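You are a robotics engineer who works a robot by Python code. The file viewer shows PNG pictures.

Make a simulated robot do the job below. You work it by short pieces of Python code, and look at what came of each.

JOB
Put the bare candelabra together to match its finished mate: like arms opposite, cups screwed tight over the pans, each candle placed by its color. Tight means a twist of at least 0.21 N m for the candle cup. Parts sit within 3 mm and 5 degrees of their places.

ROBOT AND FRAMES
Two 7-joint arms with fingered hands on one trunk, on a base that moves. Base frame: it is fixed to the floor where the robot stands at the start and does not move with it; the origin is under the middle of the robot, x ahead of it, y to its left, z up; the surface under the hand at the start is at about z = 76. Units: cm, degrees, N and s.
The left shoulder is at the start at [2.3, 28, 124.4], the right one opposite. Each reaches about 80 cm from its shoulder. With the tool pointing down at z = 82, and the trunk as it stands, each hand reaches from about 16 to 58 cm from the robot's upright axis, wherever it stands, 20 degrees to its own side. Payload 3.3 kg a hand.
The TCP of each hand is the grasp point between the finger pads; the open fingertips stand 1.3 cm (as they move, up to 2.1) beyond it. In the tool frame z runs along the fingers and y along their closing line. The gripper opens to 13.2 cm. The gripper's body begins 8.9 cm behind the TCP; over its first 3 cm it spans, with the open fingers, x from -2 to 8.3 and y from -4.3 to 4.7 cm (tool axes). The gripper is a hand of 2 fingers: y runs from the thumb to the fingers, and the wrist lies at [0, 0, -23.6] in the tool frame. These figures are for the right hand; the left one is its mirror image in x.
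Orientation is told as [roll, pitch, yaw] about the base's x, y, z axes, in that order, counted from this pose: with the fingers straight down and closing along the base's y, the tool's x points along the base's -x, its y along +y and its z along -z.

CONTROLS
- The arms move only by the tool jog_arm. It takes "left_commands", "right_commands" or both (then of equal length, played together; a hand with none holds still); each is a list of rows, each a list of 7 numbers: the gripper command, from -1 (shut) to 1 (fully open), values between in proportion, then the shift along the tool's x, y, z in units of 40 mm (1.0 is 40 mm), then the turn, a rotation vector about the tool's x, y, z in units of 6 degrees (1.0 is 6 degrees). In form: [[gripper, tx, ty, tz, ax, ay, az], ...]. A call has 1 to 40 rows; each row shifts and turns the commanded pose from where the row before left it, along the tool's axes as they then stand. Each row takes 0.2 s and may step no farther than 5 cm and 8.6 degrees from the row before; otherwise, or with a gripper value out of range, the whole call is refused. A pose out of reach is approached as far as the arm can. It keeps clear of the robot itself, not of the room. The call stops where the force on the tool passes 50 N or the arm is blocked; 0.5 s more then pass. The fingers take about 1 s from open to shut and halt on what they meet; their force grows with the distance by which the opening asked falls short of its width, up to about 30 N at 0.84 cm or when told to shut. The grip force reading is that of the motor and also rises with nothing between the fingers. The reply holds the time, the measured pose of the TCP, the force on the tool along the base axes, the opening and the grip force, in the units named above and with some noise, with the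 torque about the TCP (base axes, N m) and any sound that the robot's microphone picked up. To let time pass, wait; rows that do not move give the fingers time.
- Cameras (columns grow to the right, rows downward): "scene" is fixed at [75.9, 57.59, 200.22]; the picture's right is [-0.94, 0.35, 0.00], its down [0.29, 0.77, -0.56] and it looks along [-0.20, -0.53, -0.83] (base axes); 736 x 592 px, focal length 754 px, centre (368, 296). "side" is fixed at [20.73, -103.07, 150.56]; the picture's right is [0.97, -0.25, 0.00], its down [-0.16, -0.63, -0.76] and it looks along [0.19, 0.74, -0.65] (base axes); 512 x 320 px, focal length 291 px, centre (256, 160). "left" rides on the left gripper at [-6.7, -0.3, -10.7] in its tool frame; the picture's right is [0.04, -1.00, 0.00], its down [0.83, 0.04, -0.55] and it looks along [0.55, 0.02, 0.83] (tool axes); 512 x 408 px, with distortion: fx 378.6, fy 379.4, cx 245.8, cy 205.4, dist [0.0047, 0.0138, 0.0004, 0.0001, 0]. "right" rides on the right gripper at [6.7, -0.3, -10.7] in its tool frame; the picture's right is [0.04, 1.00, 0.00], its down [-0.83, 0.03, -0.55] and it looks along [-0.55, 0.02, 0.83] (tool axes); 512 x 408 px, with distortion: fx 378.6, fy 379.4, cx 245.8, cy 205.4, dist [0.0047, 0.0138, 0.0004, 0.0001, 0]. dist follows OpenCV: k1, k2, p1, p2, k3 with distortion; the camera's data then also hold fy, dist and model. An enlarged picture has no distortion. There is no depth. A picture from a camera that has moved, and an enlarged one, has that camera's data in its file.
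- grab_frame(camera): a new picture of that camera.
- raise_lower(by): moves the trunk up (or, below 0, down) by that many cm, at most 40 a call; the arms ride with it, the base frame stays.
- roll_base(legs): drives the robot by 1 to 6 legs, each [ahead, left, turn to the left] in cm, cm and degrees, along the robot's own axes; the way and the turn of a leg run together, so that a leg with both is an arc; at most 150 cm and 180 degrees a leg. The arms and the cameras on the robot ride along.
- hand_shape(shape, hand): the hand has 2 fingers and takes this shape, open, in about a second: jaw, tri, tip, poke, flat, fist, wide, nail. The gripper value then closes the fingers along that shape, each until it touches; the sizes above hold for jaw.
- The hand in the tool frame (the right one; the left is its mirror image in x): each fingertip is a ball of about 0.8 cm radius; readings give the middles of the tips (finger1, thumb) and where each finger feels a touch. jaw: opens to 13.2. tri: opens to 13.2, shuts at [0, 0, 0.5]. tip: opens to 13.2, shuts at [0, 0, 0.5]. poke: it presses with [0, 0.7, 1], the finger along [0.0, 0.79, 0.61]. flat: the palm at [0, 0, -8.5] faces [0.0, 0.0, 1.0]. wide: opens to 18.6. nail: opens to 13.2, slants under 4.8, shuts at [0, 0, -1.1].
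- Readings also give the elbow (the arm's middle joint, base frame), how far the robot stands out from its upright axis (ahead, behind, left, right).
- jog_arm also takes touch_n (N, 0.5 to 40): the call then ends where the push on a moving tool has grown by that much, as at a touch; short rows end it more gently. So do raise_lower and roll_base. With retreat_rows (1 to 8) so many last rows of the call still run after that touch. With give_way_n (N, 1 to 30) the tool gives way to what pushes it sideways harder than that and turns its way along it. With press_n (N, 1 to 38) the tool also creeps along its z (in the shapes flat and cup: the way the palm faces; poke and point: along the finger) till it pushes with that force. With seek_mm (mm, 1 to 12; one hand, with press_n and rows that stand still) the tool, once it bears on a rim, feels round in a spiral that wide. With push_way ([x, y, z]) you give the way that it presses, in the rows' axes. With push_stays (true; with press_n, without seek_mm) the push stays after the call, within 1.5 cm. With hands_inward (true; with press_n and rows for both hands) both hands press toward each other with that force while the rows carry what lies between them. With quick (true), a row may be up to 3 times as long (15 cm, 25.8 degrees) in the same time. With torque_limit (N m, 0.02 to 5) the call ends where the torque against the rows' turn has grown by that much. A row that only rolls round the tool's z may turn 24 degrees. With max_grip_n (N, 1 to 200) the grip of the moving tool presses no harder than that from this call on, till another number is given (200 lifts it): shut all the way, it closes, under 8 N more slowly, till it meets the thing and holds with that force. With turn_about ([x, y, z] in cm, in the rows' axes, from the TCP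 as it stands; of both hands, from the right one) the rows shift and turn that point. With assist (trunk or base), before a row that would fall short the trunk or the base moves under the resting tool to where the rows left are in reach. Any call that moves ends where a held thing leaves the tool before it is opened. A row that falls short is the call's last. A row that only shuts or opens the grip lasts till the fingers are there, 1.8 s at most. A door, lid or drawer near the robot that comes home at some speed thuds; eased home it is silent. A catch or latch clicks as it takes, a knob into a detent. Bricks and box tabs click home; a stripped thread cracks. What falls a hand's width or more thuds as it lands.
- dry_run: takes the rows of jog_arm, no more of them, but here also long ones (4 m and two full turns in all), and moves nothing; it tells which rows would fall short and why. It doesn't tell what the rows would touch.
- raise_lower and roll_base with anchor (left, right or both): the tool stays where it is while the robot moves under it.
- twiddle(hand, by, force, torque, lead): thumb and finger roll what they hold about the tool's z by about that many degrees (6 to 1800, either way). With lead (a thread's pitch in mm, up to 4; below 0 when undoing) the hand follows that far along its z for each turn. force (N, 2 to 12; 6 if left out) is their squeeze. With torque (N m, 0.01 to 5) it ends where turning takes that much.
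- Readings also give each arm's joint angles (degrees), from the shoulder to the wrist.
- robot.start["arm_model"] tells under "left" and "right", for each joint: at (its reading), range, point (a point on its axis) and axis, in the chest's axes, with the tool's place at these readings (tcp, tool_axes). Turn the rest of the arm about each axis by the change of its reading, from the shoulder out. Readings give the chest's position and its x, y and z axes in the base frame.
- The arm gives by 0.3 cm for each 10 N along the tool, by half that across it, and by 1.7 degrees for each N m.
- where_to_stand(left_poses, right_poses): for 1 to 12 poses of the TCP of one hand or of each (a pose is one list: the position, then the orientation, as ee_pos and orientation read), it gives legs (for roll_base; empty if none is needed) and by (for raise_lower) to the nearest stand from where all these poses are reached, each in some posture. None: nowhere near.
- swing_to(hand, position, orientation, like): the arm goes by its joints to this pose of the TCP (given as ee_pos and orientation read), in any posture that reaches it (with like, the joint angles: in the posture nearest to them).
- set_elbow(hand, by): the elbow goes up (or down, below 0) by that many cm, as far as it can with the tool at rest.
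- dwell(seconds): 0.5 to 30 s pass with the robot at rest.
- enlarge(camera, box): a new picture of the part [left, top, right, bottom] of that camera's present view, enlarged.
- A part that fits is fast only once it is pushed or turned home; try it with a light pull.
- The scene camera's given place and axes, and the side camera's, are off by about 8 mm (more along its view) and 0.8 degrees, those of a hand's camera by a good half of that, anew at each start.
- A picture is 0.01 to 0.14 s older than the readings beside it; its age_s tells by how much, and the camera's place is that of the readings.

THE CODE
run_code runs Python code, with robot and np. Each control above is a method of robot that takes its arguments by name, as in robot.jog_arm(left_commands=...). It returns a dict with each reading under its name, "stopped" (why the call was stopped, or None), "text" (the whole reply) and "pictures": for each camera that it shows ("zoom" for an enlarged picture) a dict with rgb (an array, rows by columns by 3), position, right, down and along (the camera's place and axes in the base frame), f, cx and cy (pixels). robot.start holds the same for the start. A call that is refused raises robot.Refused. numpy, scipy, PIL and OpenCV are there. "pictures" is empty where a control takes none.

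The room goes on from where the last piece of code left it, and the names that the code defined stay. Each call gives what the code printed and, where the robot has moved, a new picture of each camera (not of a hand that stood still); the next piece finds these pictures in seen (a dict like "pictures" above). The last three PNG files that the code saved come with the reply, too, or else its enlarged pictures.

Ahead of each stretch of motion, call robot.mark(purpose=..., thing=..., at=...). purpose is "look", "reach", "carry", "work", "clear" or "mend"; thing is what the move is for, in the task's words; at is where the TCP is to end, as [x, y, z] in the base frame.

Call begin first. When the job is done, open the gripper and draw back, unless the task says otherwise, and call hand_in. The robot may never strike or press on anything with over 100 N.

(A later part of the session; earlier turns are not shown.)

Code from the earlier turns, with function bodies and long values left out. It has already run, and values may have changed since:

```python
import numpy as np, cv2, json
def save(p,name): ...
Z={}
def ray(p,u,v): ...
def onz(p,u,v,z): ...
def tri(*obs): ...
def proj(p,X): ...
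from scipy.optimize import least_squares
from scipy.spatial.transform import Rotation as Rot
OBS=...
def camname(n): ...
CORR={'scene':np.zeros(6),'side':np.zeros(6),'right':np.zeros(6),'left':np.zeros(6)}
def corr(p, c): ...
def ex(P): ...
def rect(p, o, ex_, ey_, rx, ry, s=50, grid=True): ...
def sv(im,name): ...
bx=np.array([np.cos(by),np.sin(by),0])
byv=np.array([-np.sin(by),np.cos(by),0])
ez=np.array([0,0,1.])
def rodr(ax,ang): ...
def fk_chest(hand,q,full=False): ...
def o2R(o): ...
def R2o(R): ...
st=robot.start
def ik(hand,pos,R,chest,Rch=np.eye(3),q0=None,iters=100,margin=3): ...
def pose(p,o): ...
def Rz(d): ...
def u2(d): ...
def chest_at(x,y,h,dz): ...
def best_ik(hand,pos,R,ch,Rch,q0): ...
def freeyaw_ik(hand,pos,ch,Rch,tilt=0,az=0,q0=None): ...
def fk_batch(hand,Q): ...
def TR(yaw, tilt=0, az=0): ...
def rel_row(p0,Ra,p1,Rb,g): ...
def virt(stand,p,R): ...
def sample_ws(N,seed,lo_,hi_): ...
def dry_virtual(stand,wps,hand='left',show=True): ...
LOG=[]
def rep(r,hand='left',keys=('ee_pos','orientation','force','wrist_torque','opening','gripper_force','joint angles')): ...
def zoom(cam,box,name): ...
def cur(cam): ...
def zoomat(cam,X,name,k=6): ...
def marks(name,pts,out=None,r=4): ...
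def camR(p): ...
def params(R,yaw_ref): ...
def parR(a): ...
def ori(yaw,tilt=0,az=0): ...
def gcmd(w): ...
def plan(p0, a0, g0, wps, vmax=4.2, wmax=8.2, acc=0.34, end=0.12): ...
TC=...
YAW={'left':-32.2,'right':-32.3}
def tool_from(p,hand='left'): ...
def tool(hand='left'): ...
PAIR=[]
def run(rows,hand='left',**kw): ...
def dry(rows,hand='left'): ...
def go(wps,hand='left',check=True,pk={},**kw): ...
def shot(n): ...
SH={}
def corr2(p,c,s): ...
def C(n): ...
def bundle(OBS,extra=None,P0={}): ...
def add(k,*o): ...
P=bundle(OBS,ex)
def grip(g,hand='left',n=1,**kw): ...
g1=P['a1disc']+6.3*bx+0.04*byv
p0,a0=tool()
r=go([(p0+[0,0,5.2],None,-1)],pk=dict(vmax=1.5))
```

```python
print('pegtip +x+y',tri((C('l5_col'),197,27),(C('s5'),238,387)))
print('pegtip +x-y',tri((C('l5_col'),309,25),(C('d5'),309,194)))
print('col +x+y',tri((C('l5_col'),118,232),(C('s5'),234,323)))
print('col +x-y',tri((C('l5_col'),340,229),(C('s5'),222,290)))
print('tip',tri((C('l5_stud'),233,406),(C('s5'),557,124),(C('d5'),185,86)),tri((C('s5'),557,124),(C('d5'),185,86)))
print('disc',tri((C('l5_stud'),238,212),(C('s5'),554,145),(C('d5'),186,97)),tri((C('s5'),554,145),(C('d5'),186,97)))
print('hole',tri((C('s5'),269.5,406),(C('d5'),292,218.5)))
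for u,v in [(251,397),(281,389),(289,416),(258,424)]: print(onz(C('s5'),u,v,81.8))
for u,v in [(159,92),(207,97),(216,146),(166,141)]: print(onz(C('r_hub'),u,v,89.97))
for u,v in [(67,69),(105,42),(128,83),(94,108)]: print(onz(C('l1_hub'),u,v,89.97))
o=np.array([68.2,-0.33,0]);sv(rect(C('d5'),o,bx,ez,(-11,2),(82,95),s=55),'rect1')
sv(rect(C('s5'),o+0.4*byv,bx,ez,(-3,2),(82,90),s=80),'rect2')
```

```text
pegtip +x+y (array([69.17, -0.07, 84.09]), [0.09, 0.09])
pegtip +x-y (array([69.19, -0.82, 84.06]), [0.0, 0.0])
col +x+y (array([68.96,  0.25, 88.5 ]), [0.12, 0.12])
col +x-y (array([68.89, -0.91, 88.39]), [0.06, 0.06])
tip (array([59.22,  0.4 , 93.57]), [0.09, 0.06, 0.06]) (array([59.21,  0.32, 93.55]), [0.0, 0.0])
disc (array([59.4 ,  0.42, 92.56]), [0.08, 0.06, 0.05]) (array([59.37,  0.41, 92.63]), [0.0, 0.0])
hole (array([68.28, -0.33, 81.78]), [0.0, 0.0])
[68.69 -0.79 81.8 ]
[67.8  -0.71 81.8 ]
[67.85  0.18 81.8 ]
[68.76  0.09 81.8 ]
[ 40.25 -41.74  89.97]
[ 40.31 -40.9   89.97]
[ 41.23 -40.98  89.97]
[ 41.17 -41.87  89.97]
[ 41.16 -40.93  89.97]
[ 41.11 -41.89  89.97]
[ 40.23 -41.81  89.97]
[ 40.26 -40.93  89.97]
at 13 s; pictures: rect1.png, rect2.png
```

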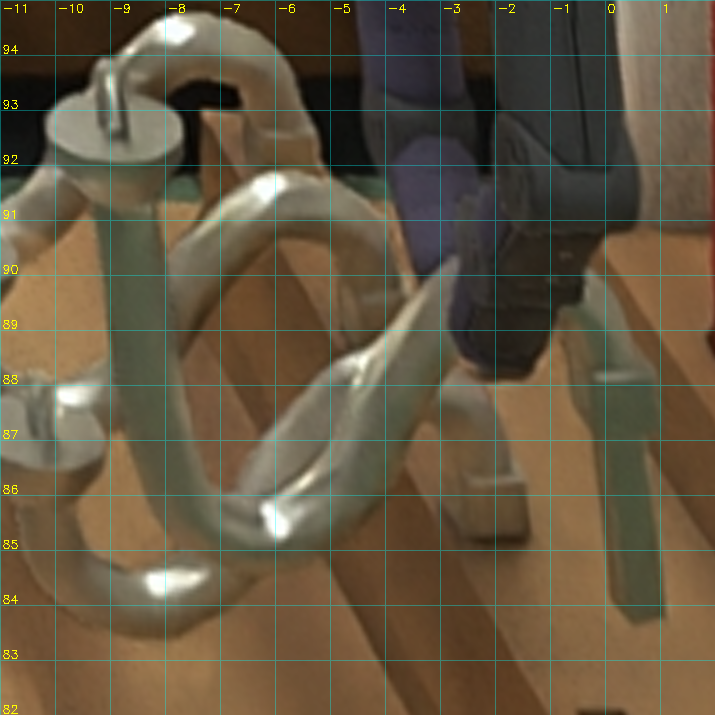

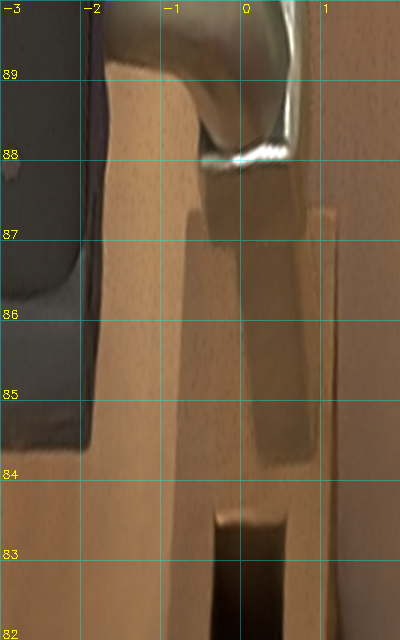

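```python
def armpts(tall):
    h=6.15 if tall else 2.07
    d={'tip':(8.5,0,h+1.07),'disc':(8.5,0,h)}
    for a,sa in (('i',-1),('o',1)):
        for b,sb in (('-',-1),('+',1)):
            d['c'+a+b]=(0.57*sa,0.57*sb,1.2);d['b'+a+b]=(0.57*sa,0.57*sb,0.03);d['p'+a+b]=(0.38*sa,0.38*sb,-3.15)
    return {k:np.array(v,float) for k,v in d.items()}
def fitpose(model,obs,t0,Ra,prior=(2,10)):
    cams={n:C(n) for _,n,*_ in obs}
    def f(x):
        R=Rot.from_rotvec(np.radians(x[3:])).as_matrix()@Ra
        return np.concatenate([(proj(cams[n],t0+x[:3]+R@model[k])-[u,v])/(s[0] if s else (1 if n[0] in 'sd' else 5)) for k,n,u,v,*s in obs]+[x[:3]/prior[0],x[3:]/prior[1]])
    s=least_squares(f,np.zeros(6),loss='soft_l1',f_scale=2);x=s.x
    R=Rot.from_rotvec(np.radians(x[3:])).as_matrix()@Ra
    print('  res',[(k,n,np.round(proj(cams[n],t0+x[:3]+R@model[k])-[u,v],1).tolist()) for k,n,u,v,*s in obs])
    print('  pose',t0+x[:3],'ypr',Rot.from_matrix(R).as_euler('ZYX',degrees=True))
    return t0+x[:3],R
MT=armpts(True);MS=armpts(False)
t,Rp=fitpose(MT,[('pi-','l5_col',197,27),('pi+','l5_col',309,25),('ci-','l5_col',120,232),('ci+','l5_col',338,229),('tip','l5_stud',233,406),('disc','l5_stud',238,212),
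  ('pi-','s5',238,387),('po-','s5',260,383),('ci-','s5',234,323),('ci+','s5',222,290),('co-','s5',273,316),('tip','s5',557,124),('disc','s5',554,145),('pi+','d5',309,194),('po+','d5',298,195),('tip','d5',185,86),('disc','d5',186,97)],np.array([68.3,-.3,87.2]),Rz(176.4))
def inhand(t,Rp,hand='left'):
    p,a=tool(hand);R=parR(a);return R.T@(t-p),R.T@Rp
def hand_for(tp,Rp,IH,yaw_ref):
    R=Rp@IH[1].T;return np.asarray(tp)-R@IH[0],params(R,yaw_ref)
IH=inhand(t,Rp);print(IH)
HUB=np.mean([P[k] for k in ['h+x','h-x','h+y','h-y']],0)
HY=np.degrees(np.arctan2(*(P['h+x']-P['h-x']+Rz(-90)@(P['h+y']-P['h-y']))[1::-1]));print(HUB,HY)
e=P['hub++']-P['hub-+']+P['hub+-']-P['hub--']+Rz(-90)@(P['hub++']-P['hub+-']+P['hub-+']-P['hub--']);print(np.degrees(np.arctan2(e[1],e[0])))
def sock(az): return HUB+2.0*u2(HY+az),Rz(HY+az)
s,Rs=sock(-90)
ph,ah=hand_for(s+[0,0,3.15+0.8],Rs,IH,85);print(ph,ah)
wps=[((62,-14,94.5),ori(15)),((54.5,-36,98),np.r_[62,ah[1:]*0.7]),(ph+[5.5,-1.6,1.0],ah),(ph+[1.2,-0.7,0.5],ah),(ph,ah)]
p0,a0=tool();rows,Y=plan(p0,a0,-1,wps,vmax=3.2,wmax=7);print(len(rows),dry(rows));print(Y)
```

```text
res [('pi-', 'l5_col', [0.9, 15.2]), ('pi+', 'l5_col', [-0.2, 13.6]), ('ci-', 'l5_col', [4.1, 29.0]), ('ci+', 'l5_col', [0.5, 25.9]), ('tip', 'l5_stud', [9.4, -7.9]), ('disc', 'l5_stud', [7.7, 7.1]), ('pi-', 's5', [-3.4, 1.2]), ('po-', 's5', [0.7, -1.1]), ('ci-', 's5', [-2.4, 2.9]), ('ci+', 's5', [-0.8, -0.0]), ('co-', 's5', [-1.2, 0.2]), ('tip', 's5', [-0.7, 3.5]), ('disc', 's5', [-0.4, 1.8]), ('pi+', 'd5', [-0.5, -1.6]), ('po+', 'd5', [0.7, -0.7]), ('tip', 'd5', [0.4, -1.1]), ('disc', 'd5', [0.0, 1.7])]
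  pose [68.45 -0.31 87.28] ypr [176.64   6.02   1.52]
(array([-2.51, -0.02,  2.71]), array([[ 0.99,  0.01,  0.11],
       [ 0.  , -1.  ,  0.02],
       [ 0.11, -0.02, -0.99]]))
[ 42.68 -41.54  89.97] -4.435721988223102
-4.3234167832463015
[ 42.42 -45.74  96.88] [85.79 -6.03  1.88]
22 every row is in reach
[[ 65.95  -0.14  90.    -3.22  -0.1    0.15  -1.  ]
 [ 65.74  -0.94  90.31  -2.42  -0.08   0.12  -1.  ]
 [ 65.28  -2.66  90.96  -0.58  -0.05   0.08  -1.  ]
 [ 64.57  -5.25  91.92   2.48  -0.02   0.04  -1.  ]
 [ 63.77  -8.07  92.87   6.18  -0.01   0.01  -1.  ]
 [ 62.93 -10.92  93.73  10.24  -0.     0.    -1.  ]
 [ 62.07 -13.79  94.45  14.66  -0.     0.    -1.  ]
 [ 61.18 -16.68  95.09  19.62  -0.13   0.04  -1.  ]
 [ 60.31 -19.57  95.73  25.26  -0.5    0.16  -1.  ]
 [ 59.42 -22.46  96.34  31.4   -1.05   0.33  -1.  ]
 [ 58.5  -25.35  96.9   37.88  -1.72   0.54  -1.  ]
 [ 57.53 -28.24  97.37  44.53  -2.45   0.76  -1.  ]
 [ 56.49 -31.13  97.73  51.18  -3.18   0.99  -1.  ]
 [ 55.36 -33.99  97.95  57.65  -3.84   1.2   -1.  ]
 [ 54.15 -36.83  98.    63.75  -4.36   1.36  -1.  ]
 [ 53.06 -39.72  97.99  69.82  -4.84   1.51  -1.  ]
 [ 51.94 -42.59  97.98  75.85  -5.29   1.65  -1.  ]
 [ 50.55 -45.34  97.95  81.61  -5.72   1.79  -1.  ]
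 [ 48.34 -47.29  97.89  85.69  -6.02   1.88  -1.  ]
 [ 45.87 -47.06  97.72  85.79  -6.03   1.88  -1.  ]
 [ 44.06 -46.59  97.47  85.79  -6.03   1.88  -1.  ]
 [ 42.94 -46.09  97.14  85.79  -6.03   1.88  -1.  ]
 [ 42.42 -45.74  96.88  85.79  -6.03   1.88  -1.  ]]
at 13 s; pictures: scene, side
```

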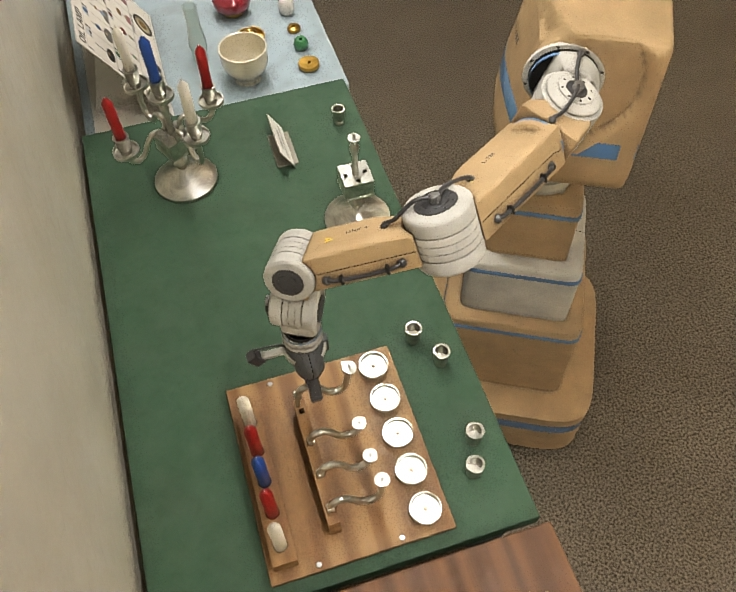

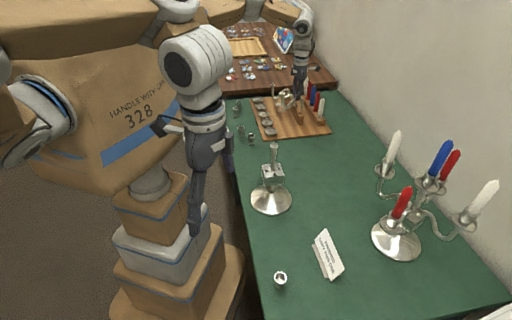

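```python
r=go([((62,-14,94.5),ori(15)),((54,-36,98),np.r_[62,ah[1:]*0.7]),(ph+[7,-0.5,1.0],np.r_[82,ah[1:]]),(ph+[2.6,-1.0,0.6],ah)],pk=dict(vmax=3.2,wmax=7))
Z['l6']=cur('left')
zoom('left',[200,35,286,103],'l6_col');zoom('left',[205,335,291,403],'l6_stud')
sv(np.hstack([Z['l6_col']['rgb'],Z['l6_stud']['rgb']]).astype(np.uint8),'cmp')
zoomat('side',[44,-47,94],'d6',6);zoomat('scene',[44,-46,94],'s6',6)
```

```text
t 18.2 stopped None ee_pos=[44.99, -46.82, 97.21] orientation=[1.5, 5.8, 85.2] force=[1.1, -0.7, -1.3] wrist_torque=[0.01, -0.01, -0.02] opening=0.98 gripper_force=29.3 joint angles=[105.7, 10.5, -105.9, 88.0, -71.1, 14.6, 16.2]
    left_touch [[-0.02, 0.7, 0.31], [0.03, -0.5, 0.45]]
    left joints allow a turn about the tool's z of [210.0, -160.0]
   rows 21 tool [ 45.01 -46.67  97.23] [85.36 -5.68  1.91] miss [-0.01  0.07 -0.25] [-0.42  0.35  0.03]
at 18 s; pictures: scene, left, side, cmp.png, d6.png, s6.png
```

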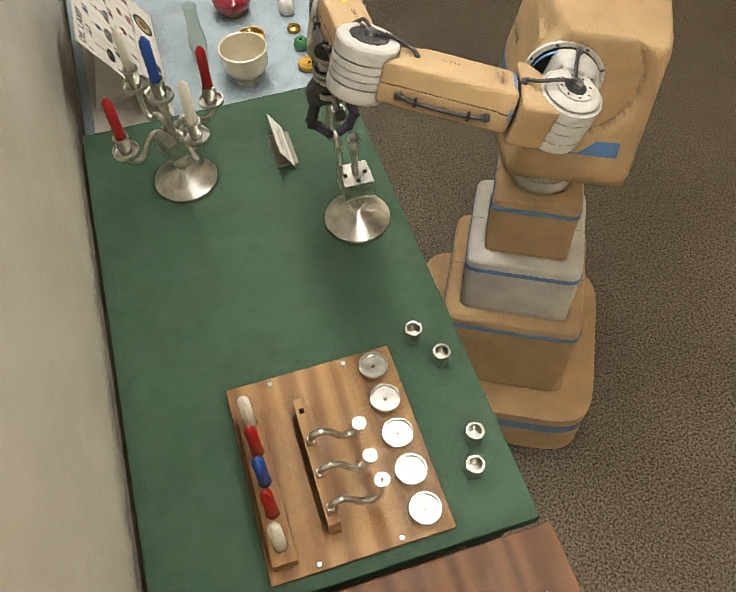

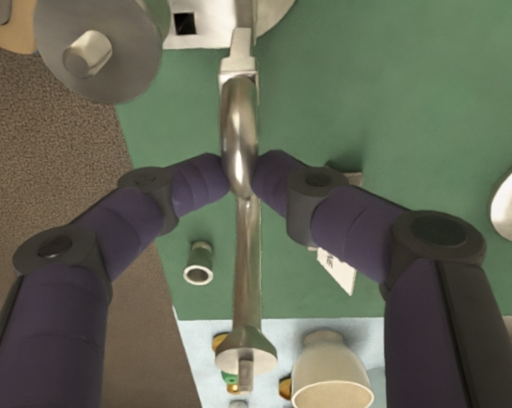

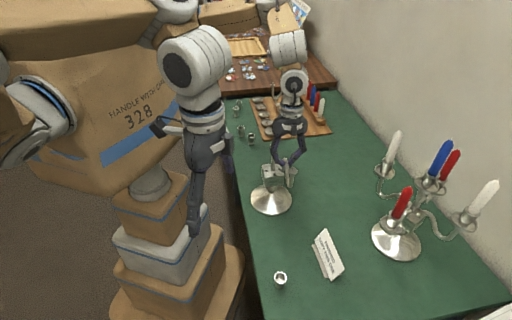

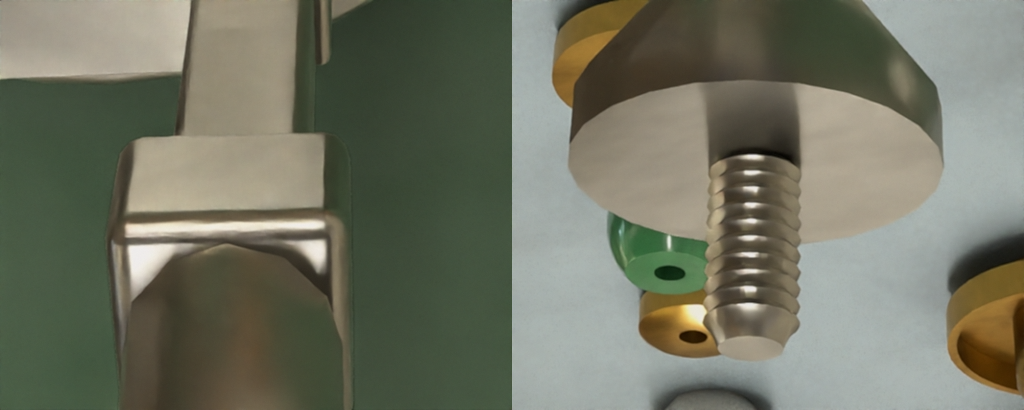

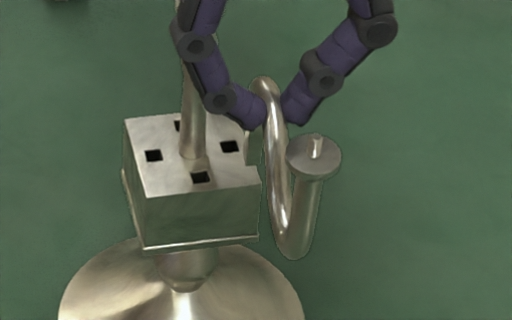

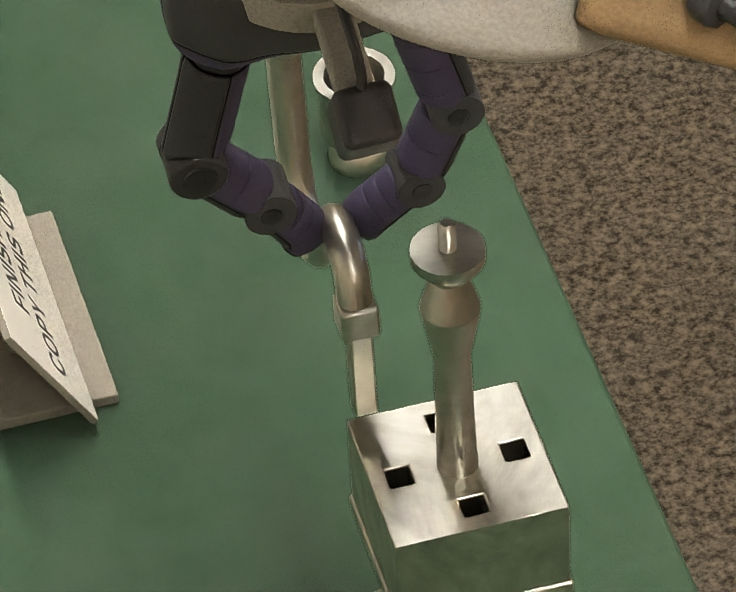

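```python
zoom('left',[165,0,265,80],'l6_peg');zoom('left',[25,0,175,110],'l6_top');zoomat('left',P['cup5'],'l6_cup5',6)
```

```text
at 18 s; pictures: l6_peg.png, l6_top.png, l6_cup5.png
```

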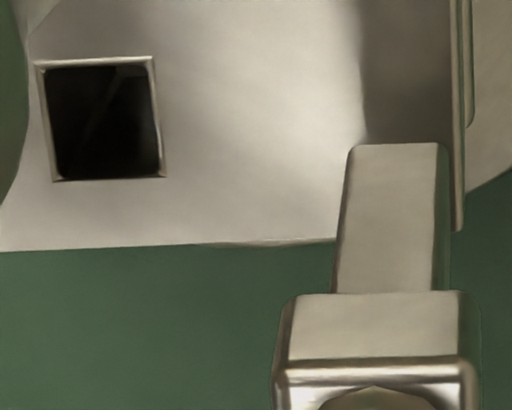

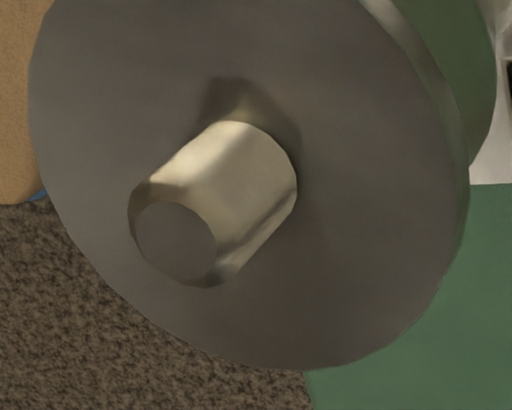

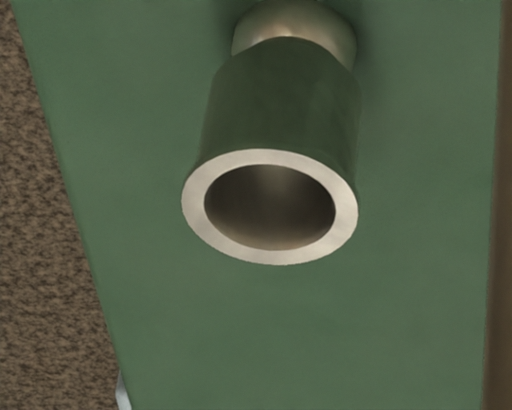

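```python
add('h-y',('l6_peg',102,118.5));add('stud0',('l6_top',176,240,4));add('cup5',('l6_cup5',270,206))
add('h+x',('s6',399,476),('d6',229.5,146.5));add('h-x',('s6',514,449.5),('d6',154,155));add('h+y',('s6',473,504));add('h-y',('d6',200,177))
add('5ci-',('l5_col',120,232,4),('s5',234,323));add('5ci+',('l5_col',338,229,4),('s5',222,290))
add('5tip',('l5_stud',233,406,4),('s5',557,124),('d5',185,86));add('5disc',('l5_stud',238,212,4),('s5',554,145),('d5',186,97))
add('5pi-',('l5_col',197,27,4),('s5',238,387))
add('rackhole',('s5',269.5,406),('d5',292,218.5))
add('6pi-',('l6_peg',350,146,4),('s6',378,411));add('6pi+',('l6_peg',444,144,4),('s6',357,416),('d6',259,166,2))
add('6tip',('l6_stud',239,347,4),('d6',318,138));add('6disc',('l6_stud',242,166,4),('d6',314,156))
P=bundle(OBS,ex)
for k in ['h+x','h-x','h+y','h-y','disc0','stud0','a1disc','6pi-','6pi+','6tip','6disc','rackhole']: print(k,P[k])
t,Rp=fitpose(MT,[('pi-','l6_peg',350,146),('pi+','l6_peg',444,144),('ci-','l6_col',117,236),('ci+','l6_col',337,233),('tip','l6_stud',239,347),('disc','l6_stud',242,166),
  ('pi-','s6',378,411),('pi+','s6',357,416),('bi-','s6',379,331),('bi+','s6',343,339),('tip','d6',318,138),('disc','d6',314,156)],np.array([45.2,-44.3,94.6]),Rz(-94.4))
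print(t+Rp@[0,0,-3.15]);IH=inhand(t,Rp);print(IH)
```

```text
res 6pi+ d6 [-2.66 -7.73]
  tool l2_t1 [ 2.53 -4.57]
  tool l2_t2 [7.31 2.12]
  tool l0 [-1.13 -1.31]
  tool l0 [3.39 1.18]
scene [-0.16 -0.24  0.26 -0.12 -0.7   0.84]
side [ 0.49  0.07 -1.09 -0.34  0.05 -0.53]
right [ 0.09  0.31 -0.21  0.04 -0.05 -0.03]
left [ 0.16  0.41  0.25 -0.01  0.06 -0.2 ]
l1 [ 0.02  0.07  0.01  0.06 -0.02  0.02]
l2 [ 0.07  0.02 -0.03 -0.05  0.01 -0.01]
l5 [-0.06 -0.02  0.01  0.01  0.01  0.01]
l6 [-0.05 -0.05 -0.02  0.03  0.01  0.  ]
r0 [ 0.03  0.03  0.02 -0.03  0.05 -0.01]
r1 [ 0.01 -0.    0.   -0.   -0.01 -0.  ]
h+x [ 44.8  -41.58  89.94]
h-x [ 40.84 -41.29  89.94]
h+y [ 42.98 -39.47  89.95]
h-y [ 42.65 -43.43  89.95]
disc0 [ 42.81 -41.43  99.56]
stud0 [ 42.79 -41.47 100.69]
a1disc [59.65  0.29 87.69]
6pi- [ 44.76 -43.6   91.06]
6pi+ [ 45.47 -43.74  90.92]
6tip [ 44.3  -53.25 101.  ]
6disc [ 44.29 -53.17  99.89]
rackhole [68.39 -0.25 81.82]
  res [('pi-', 'l6_peg', [-2.8, -1.9]), ('pi+', 'l6_peg', [2.9, -2.9]), ('ci-', 'l6_col', [0.1, 2.1]), ('ci+', 'l6_col', [2.3, -0.6]), ('tip', 'l6_stud', [0.3, -3.8]), ('disc', 'l6_stud', [1.2, 0.6]), ('pi-', 's6', [0.2, -5.6]), ('pi+', 's6', [-1.0, -5.7]), ('bi-', 's6', [-0.3, 1.9]), ('bi+', 's6', [1.8, 1.3]), ('tip', 'd6', [-0.9, 0.6]), ('disc', 'd6', [0.3, -0.5])]
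  pose [ 45.09 -44.18  94.54] ypr [-94.91   5.11   0.14]
[ 45.12 -43.9   91.4 ]
(array([-2.75,  0.05,  2.43]), array([[ 0.98,  0.01,  0.19],
       [ 0.  , -1.  ,  0.03],
       [ 0.19, -0.03, -0.98]]))
at 18 s; pictures: none, as the robot has not moved
```

```python
HUB=np.mean([P[k] for k in ['h+x','h-x','h+y','h-y']],0);HY=-4.4
def sock(az): return HUB+1.99*u2(HY+az),Rz(HY+az)
def creep(IH,deg,c=np.array([0,0.1,0.4])):
    Q_=Rot.from_rotvec(np.radians(deg)*IH[1][:,1]).as_matrix();return c+Q_@(IH[0]-c),Q_@IH[1]
s,Rs=sock(-90)
ph,ah=hand_for(s+[0,0,3.15+0.45],Rs,creep(IH,1.2),85);print(ph,ah)
p0,a0=tool()
r=go([(ph+[0.5,-0.15,0.4],ah),(ph,ah)],pk=dict(vmax=1.2))
Z['l7']=cur('left')
zoom('left',[165,0,265,80],'l7_peg');zoom('left',[205,325,291,393],'l7_stud')
sv(np.hstack([Z['l7_peg']['rgb'],Z['l7_stud']['rgb']]).astype(np.uint8),'cmp')
zoomat('side',[43,-46,94],'d7',6);zoomat('scene',[43,-44,94],'s7',6)
```

```text
[ 42.63 -45.66  96.44] [ 85.81 -11.97   2.49]
t 19.8 stopped None ee_pos=[42.55, -45.6, 96.46] orientation=[1.7, 12.1, 86.4] force=[0.3, -0.8, -1.0] wrist_torque=[0.03, -0.02, 0.02] opening=0.98 gripper_force=29.5 joint angles=[103.0, 18.4, -102.4, 103.1, -67.2, 5.7, 24.3]
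    left_touch [[-0.02, 0.72, 0.39], [-0.05, -0.49, 0.38]]
    left joints allow a turn about the tool's z of [210.0, -150.0]
   rows 6 tool [ 42.72 -45.43  96.44] [ 86.35 -11.96   2.32] miss [0.09 0.23 0.  ] [ 0.54  0.01 -0.17]
at 20 s; pictures: scene, left, side, cmp.png, d7.png, s7.png
```

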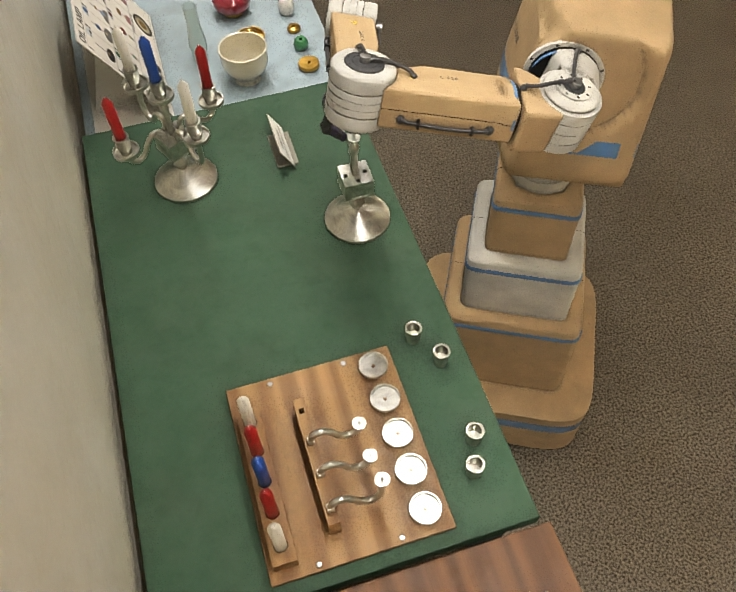

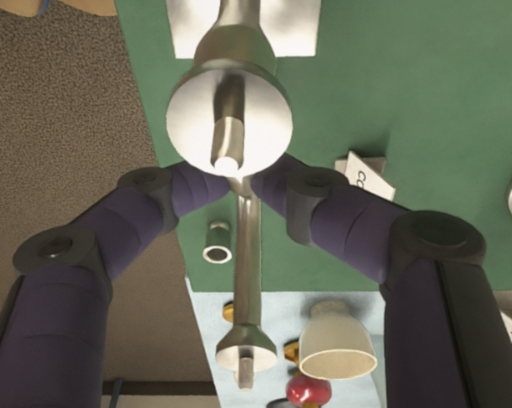

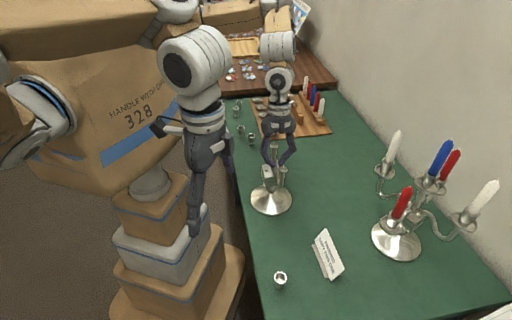

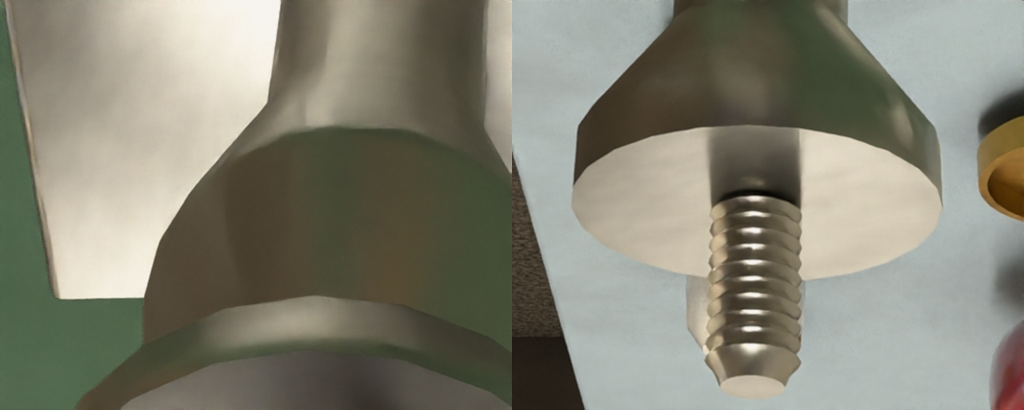

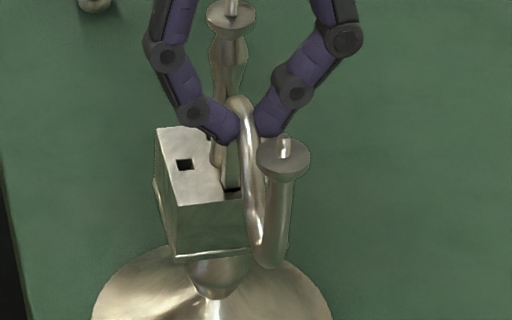

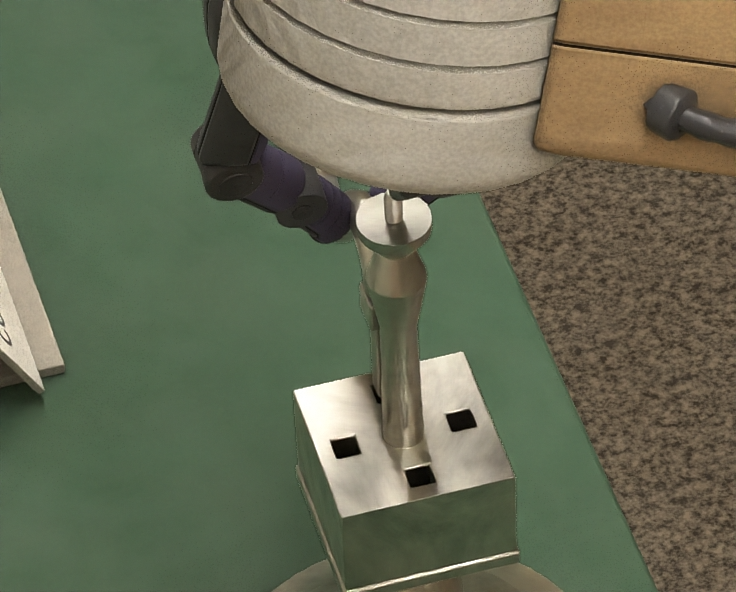

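```python
def regshot(obs,prior=(.08,.12)):
    # obs: (world point, name, u, v, sigma) all of one hand shot
    n0=obs[0][1];cam=camname(n0)
    def f(s): return np.concatenate([(proj(corr2(Z[n],CORR[cam],s),X)-[u,v])/sg for X,n,u,v,sg in obs]+[s[:3]/prior[0],s[3:]/prior[1]])
    s=least_squares(f,np.zeros(6));SH[shot(n0)]=s.x;print('  shot',shot(n0),s.x,'res',np.round(s.fun[:-6],1))
def big(name,X,half,k,lines=(),pts=()):
    p=C(name);u,v=proj(p,X);u0,v0=int(u-half),int(v-half)
    M=np.array([[k,0,-k*u0],[0,k,-k*v0]],float)
    im=cv2.warpAffine(np.asarray(p['rgb']).astype(np.uint8),M,(2*half*k,2*half*k),flags=cv2.INTER_CUBIC)
    for L,col in lines:
        q=(proj(p,np.array(L))-[u0,v0])*k
        cv2.polylines(im,[np.round(q*16).astype(np.int32)],False,col,1,cv2.LINE_AA,4)
    for X in pts:
        q=(proj(p,X)-[u0,v0])*k;cv2.drawMarker(im,(int(round(q[0])),int(round(q[1]))),(255,0,255),cv2.MARKER_CROSS,9,1)
    return im
def sq(t,R,hw,w): return [t+R@np.array([a*hw,b*hw,w]) for a,b in [(-1,-1),(1,-1),(1,1),(-1,1),(-1,-1)]]
def circ(c,r,R=np.eye(3),n=48): return [np.asarray(c)+R@np.array([r*np.cos(a),r*np.sin(a),0]) for a in np.linspace(0,2*np.pi,n+1)]
def peglines(t,R):
    L=[(sq(t,R,0.39,-3.15),(255,0,0)),(sq(t,R,0.6,0),(255,0,0))]
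    for a,b in [(-1,-1),(1,-1),(1,1),(-1,1)]: L.append(([t+R@np.array([a*.39,b*.39,w]) for w in (-3.15,-2.2)],(255,0,0)))
    return L
regshot([(P['hub--'],'l7_peg',56,299,3),(P['hub+-'],'l7',316,55,1),(P['stud0'],'l7',226,166,1.5),(P['cup5'],'l7',217,254.5,1)])
p0,a0=tool();Rt=parR(a0);IHc=creep(IH,1.0)
t0,R0p=p0+Rt@IHc[0],Rt@IHc[1]
t,Rp=fitpose(MT,[('tip','l7_stud',242,388),('disc','l7_stud',245,205),('tip','d7',284,137),('disc','d7',283,155),('pi+','s7',373,385,2),('bi+','s7',364,329,2)],t0,R0p,prior=(.15,1))
print('tip',t+Rp@[0,0,-3.15],'hole',s)
L=peglines(t,Rp)+[(sq(s,Rs,.46,0),(0,255,255))]
sv(np.hstack([big('d7',s+[0,0,1],40,6,L),big('s7',s+[0,0,1.5],60,4,L)]),'ov')
sv(np.hstack([big('d7',s+[0,0,1],40,6),big('s7',s+[0,0,1.5],60,4)]),'ov0')
```

```text
shot l7 [-0.16 -0.13  0.09  0.04  0.    0.02] res [ 0.4 -0.3 -1.2  0.1 -0.3  0.9  0.1  0.2]
  res [('tip', 'l7_stud', [-4.1, -2.2]), ('disc', 'l7_stud', [-2.2, 6.7]), ('tip', 'd7', [1.4, 0.1]), ('disc', 'd7', [0.9, 0.1]), ('pi+', 's7', [0.1, 7.9]), ('bi+', 's7', [2.2, 0.8])]
  pose [ 42.82 -43.38  93.6 ] ypr [-94.97  -0.16   0.47]
tip [ 42.85 -43.39  90.45] hole [ 42.66 -43.43  89.94]
at 20 s; pictures: ov.png, ov0.png
```

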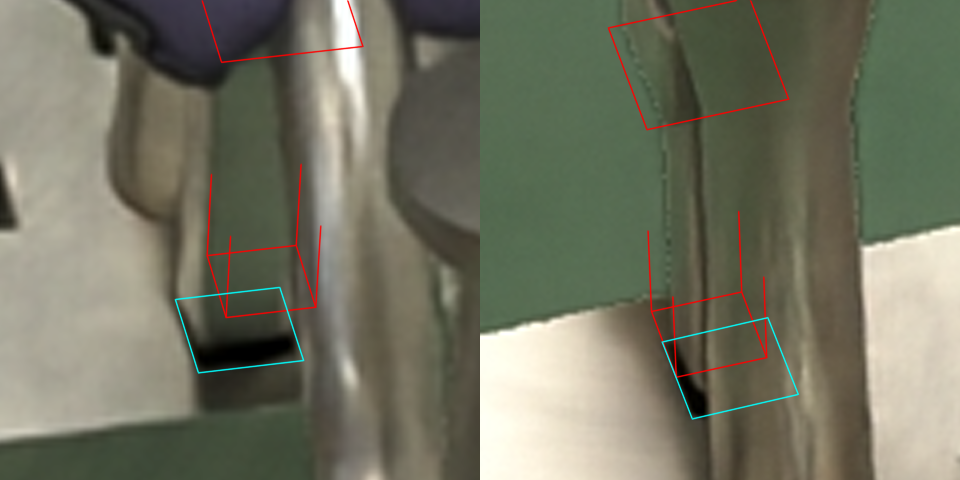

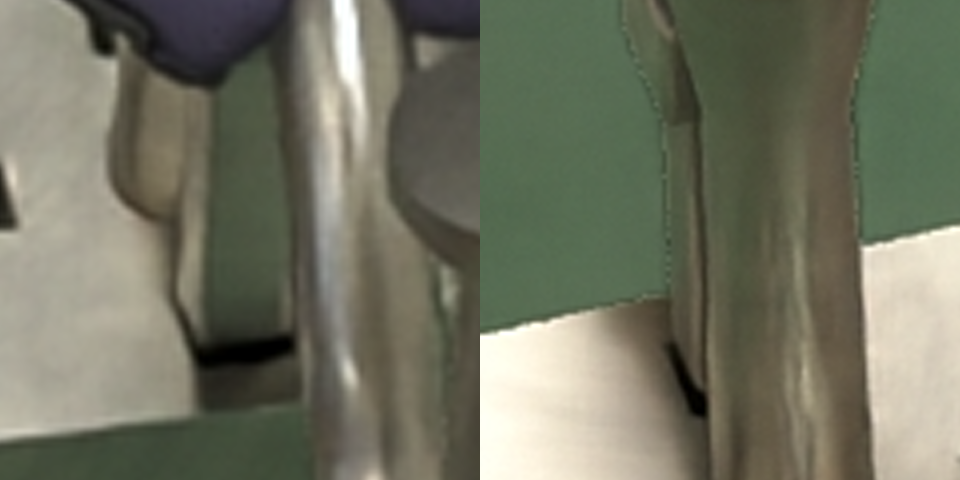

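```python
p0,a0=tool()
r=go([(p0+[0.02,0.0,-1.3],None)],pk=dict(vmax=0.5),touch_n=3)
Z['l8']=cur('left')
zoom('left',[205,325,291,393],'l8_stud')
zoomat('side',[43,-46,94],'d8',6);zoomat('scene',[43,-44,94],'s8',6)
sv(np.hstack([big('d8',s+[0,0,1],40,6),big('s8',s+[0,0,1.5],60,4)]),'ov0')
sv(np.hstack([Z['l7_stud']['rgb'],Z['l8_stud']['rgb']]).astype(np.uint8),'cmp')
```

```text
t 21.3 stopped None ee_pos=[42.63, -45.73, 95.1] orientation=[1.7, 12.0, 86.4] force=[0.3, -0.6, -1.2] wrist_torque=[0.05, 0.02, 0.03] opening=0.98 gripper_force=29.9 joint angles=[101.4, 18.0, -103.3, 102.2, -66.3, 4.3, 23.5]
    left_touch [[0.04, 0.69, 0.35], [0.01, -0.52, 0.37]]
    left joints allow a turn about the tool's z of [210.0, -150.0]
   rows 6 tool [ 42.69 -45.73  95.22] [ 86.26 -11.91   2.38] miss [-0.05 -0.3   0.07] [-0.09  0.05  0.06]
at 21 s; pictures: scene, left, side, s8.png, ov0.png, cmp.png
```

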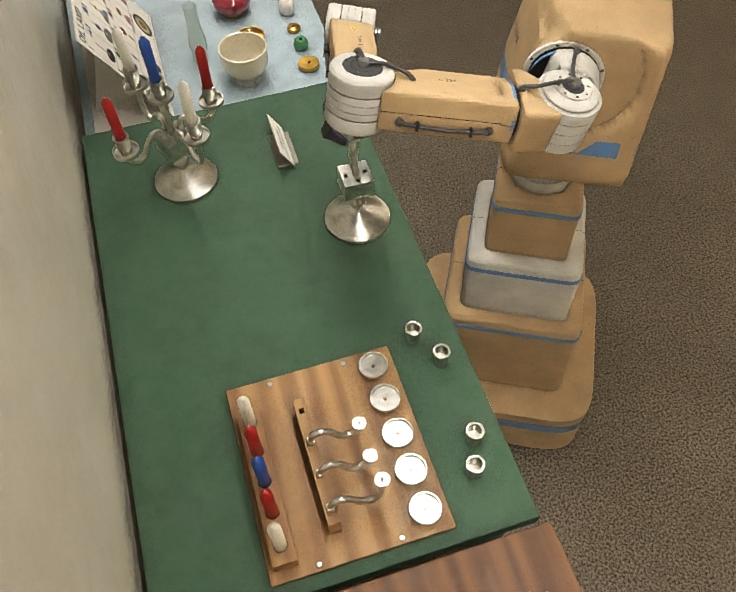

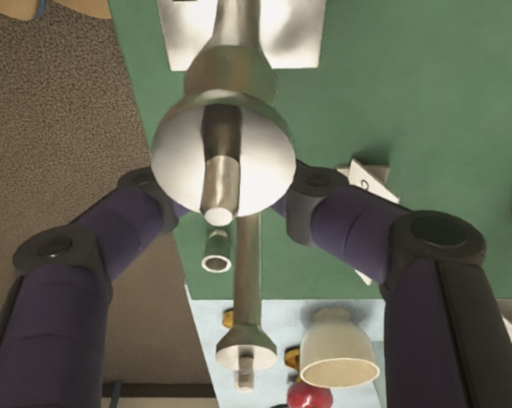

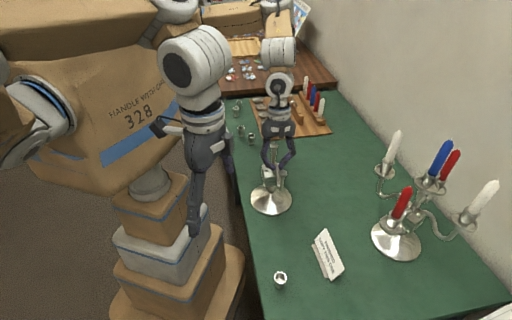

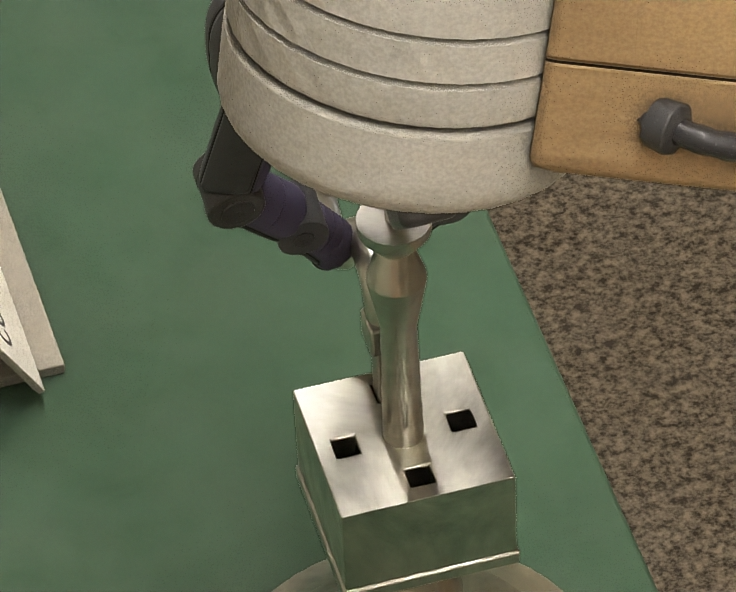

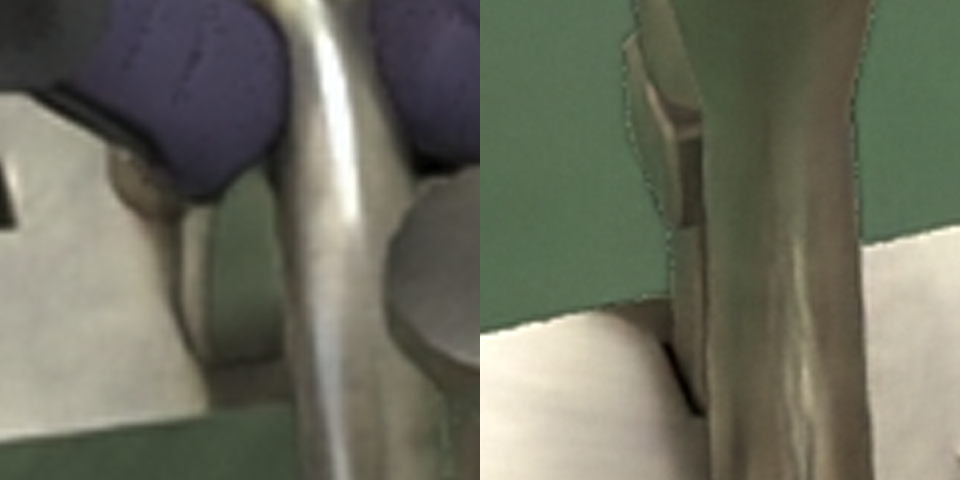

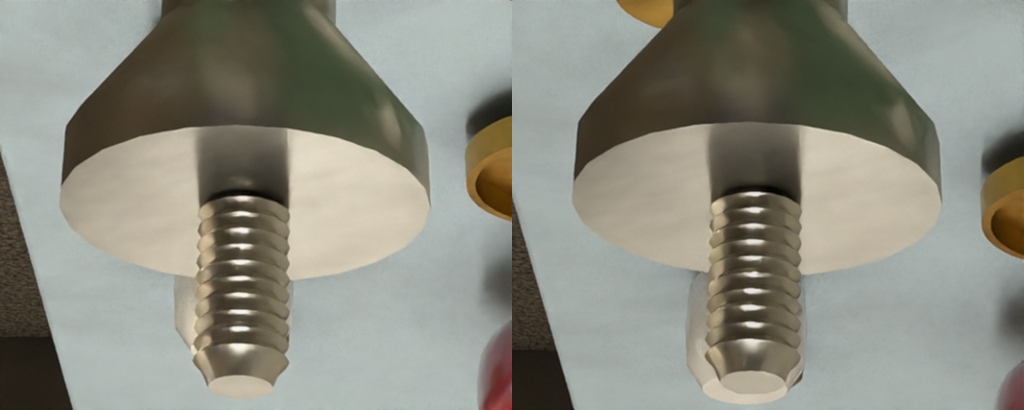

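```python
p0,a0=tool()
r=go([(p0+[0.0,0.0,-2.45],None)],pk=dict(vmax=0.6),touch_n=3)
Z['l9']=cur('left')
zoomat('side',[43,-46,94],'d9',6);zoomat('scene',[43,-44,94],'s9',6)
sv(np.hstack([big('d9',s+[0,0,1],40,6),big('s9',s+[0,0,1.5],60,4)]),'ov0')
```

```text
t 23.7 stopped stopped in row 8 (left hand): the force on the tool changed by as much as was asked; the commanded pose now lies on the row's line, as far along as the tool got ee_pos=[42.7, -45.61, 92.86] orientation=[1.7, 12.1, 86.4] force=[-0.7, 0.0, -0.4] wrist_torque=[0.02, -0.02, 0.02] opening=0.98 gripper_force=29.8 joint angles=[98.4, 17.8, -104.7, 101.1, -64.7, 1.5, 22.1]
    left_touch [[-0.03, 0.73, 0.36], [0.01, -0.47, 0.38]]
    left joints allow a turn about the tool's z of [210.0, -150.0]
    stopped in row 8 (left hand) the force on the tool changed by as much as was asked; the commanded pose now lies on the row's line, as far along as the tool got
   rows 8 tool [ 42.68 -45.67  92.87] [ 86.33 -11.93   2.44] miss [-0.01  0.07  0.1 ] [ 0.06 -0.01  0.07]
at 24 s; pictures: scene, left, side, d9.png, s9.png, ov0.png
```

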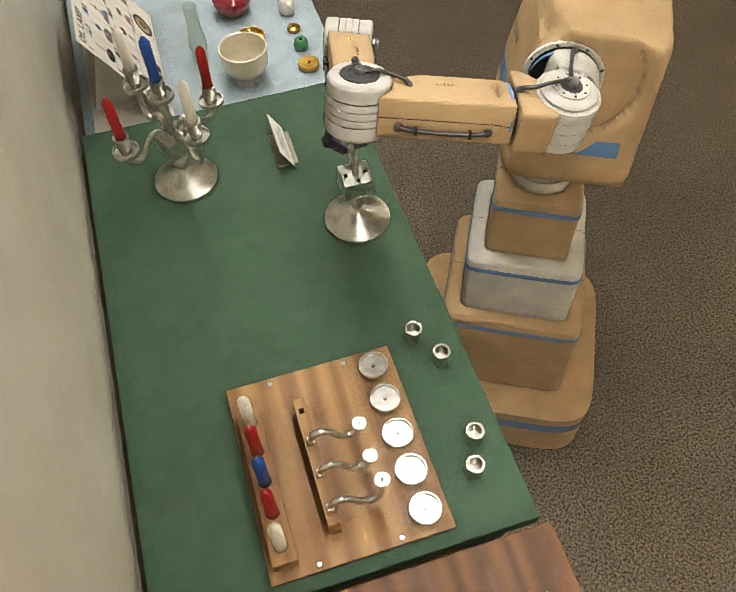

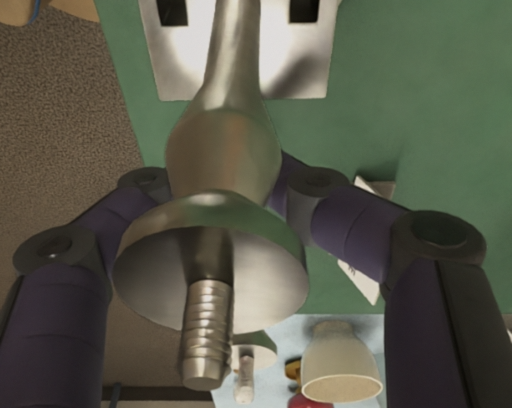

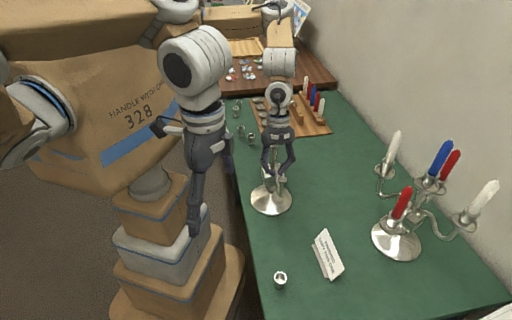

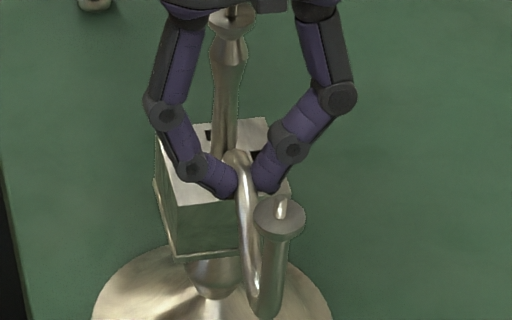

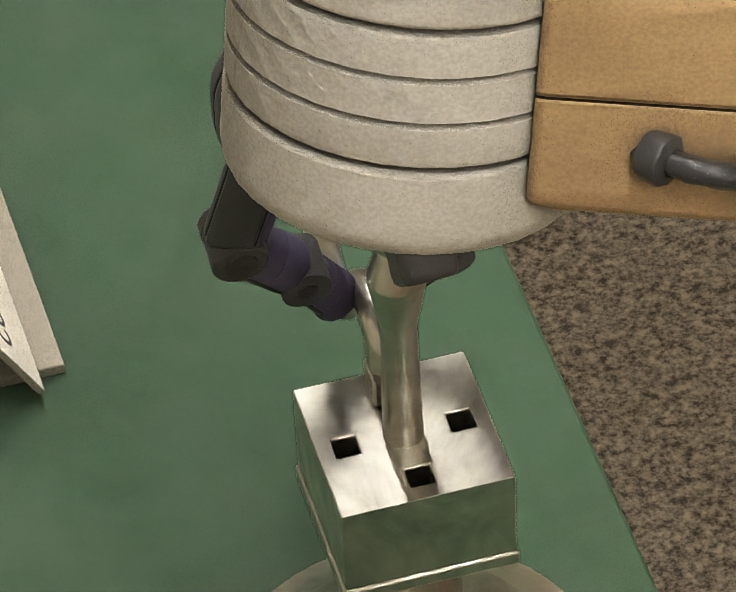

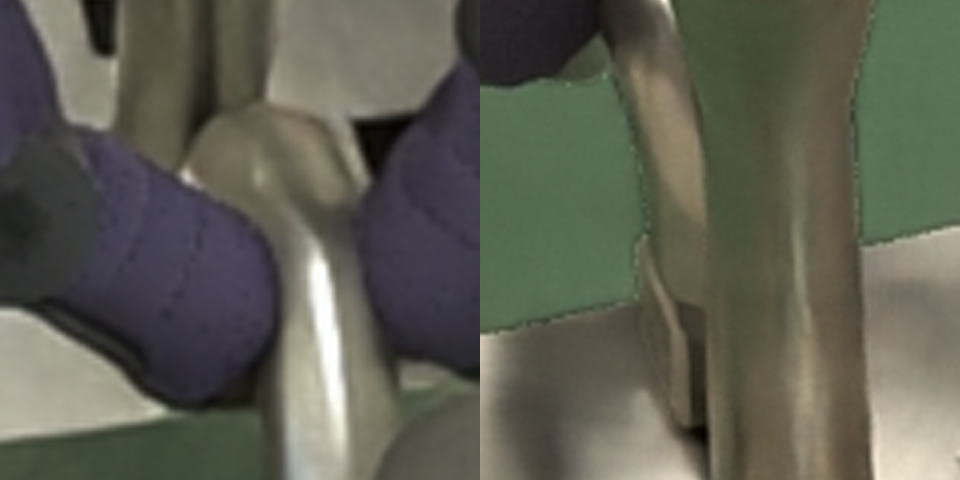

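```python
D=[];A=[]
for h,e,o,c in PAIR+[('left',st['left_ee_pos'],st['left_orientation'],st['pictures']['left'])]:
    R=o2R(o);D.append(R.T@(c['position']-np.array(e)));A.append(Rot.from_matrix(R.T@camR(c)).as_euler('xyz',degrees=True))
print(np.mean(D,0),np.std(D,0),np.mean(A,0),np.std(A,0))
TC['left']=(np.array([-6.68,-0.27,-10.7]),Rot.from_euler('xyz',np.mean(A,0),degrees=True).as_matrix())
TC['right']=(np.array([6.68,-0.27,-10.7]),TC['right'][1])
def tool(hand='left'):
    p,R=tool_from(cur(hand),hand);a=params(R,YAW[hand])
    r=LOG[-1]
    if hand+'_ee_pos' in r:
        a2=params(o2R(r[hand+'_orientation']),a[0]);p2=np.array(r[hand+'_ee_pos'])
        if np.linalg.norm(p2-p)<0.6: p=(p+p2)/2;a=(a+a2)/2
    YAW[hand]=a[0];return p,a
add('hub--',('l7_peg',56,299,2));add('stud0',('l7',226,166,1),('l9',203,382,1.5));add('cup5',('l7',217,254.5,0.7));add('hub+-',('l7',316,55,0.7),('l9',326,98,0.7));add('hub--',('l9',160,99,0.7))
OBS['6pi+']=OBS['6pi+'][:2]
P=bundle(OBS,ex)
for k in ['h+x','h-x','h+y','h-y','disc0','stud0','a1disc','a2disc','a3disc','a4disc','rackhole']: print(k,P[k])
```

```text
[ -6.66  -0.23 -10.7 ] [0.11 0.07 0.06] [-33.59   0.05 -87.66] [0.03 0.08 0.1 ]
  tool l2_t1 [ 0.24 -4.94]
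  tool l2_t2 [4.78 2.78]
  tool l0 [-1.78 -1.53]
  tool l0 [2.61 1.47]
scene [-0.08 -0.1   0.23 -0.09 -0.72  0.85]
side [ 0.46  0.1  -1.06 -0.32  0.06 -0.56]
right [ 0.11  0.27 -0.2   0.03 -0.03 -0.02]
left [ 0.05  0.41  0.26 -0.01  0.12 -0.2 ]
l1 [-0.    0.06  0.01  0.05  0.    0.02]
l2 [ 0.08  0.01 -0.04 -0.05 -0.01 -0.01]
l5 [-0.06 -0.02  0.    0.01  0.01  0.01]
l6 [ 0.05  0.01 -0.05  0.01  0.03 -0.02]
l7 [-0.07 -0.08  0.04  0.01  0.01 -0.02]
l9 [-0.01  0.03  0.02  0.01 -0.02  0.05]
r0 [ 0.04  0.06  0.01 -0.02  0.04 -0.01]
r1 [ 0.01 -0.    0.   -0.   -0.01 -0.  ]
h+x [ 44.8  -41.53  89.9 ]
h-x [ 40.84 -41.23  89.9 ]
h+y [ 42.98 -39.41  89.91]
h-y [ 42.65 -43.36  89.91]
disc0 [ 42.81 -41.37  99.52]
stud0 [ 42.79 -41.39 100.64]
a1disc [59.66  0.37 87.66]
a2disc [60.18  6.39 83.58]
a3disc [60.56 12.38 83.6 ]
a4disc [60.77 18.32 87.68]
rackhole [68.4  -0.17 81.79]
at 24 s; pictures: none, as the robot has not moved
```

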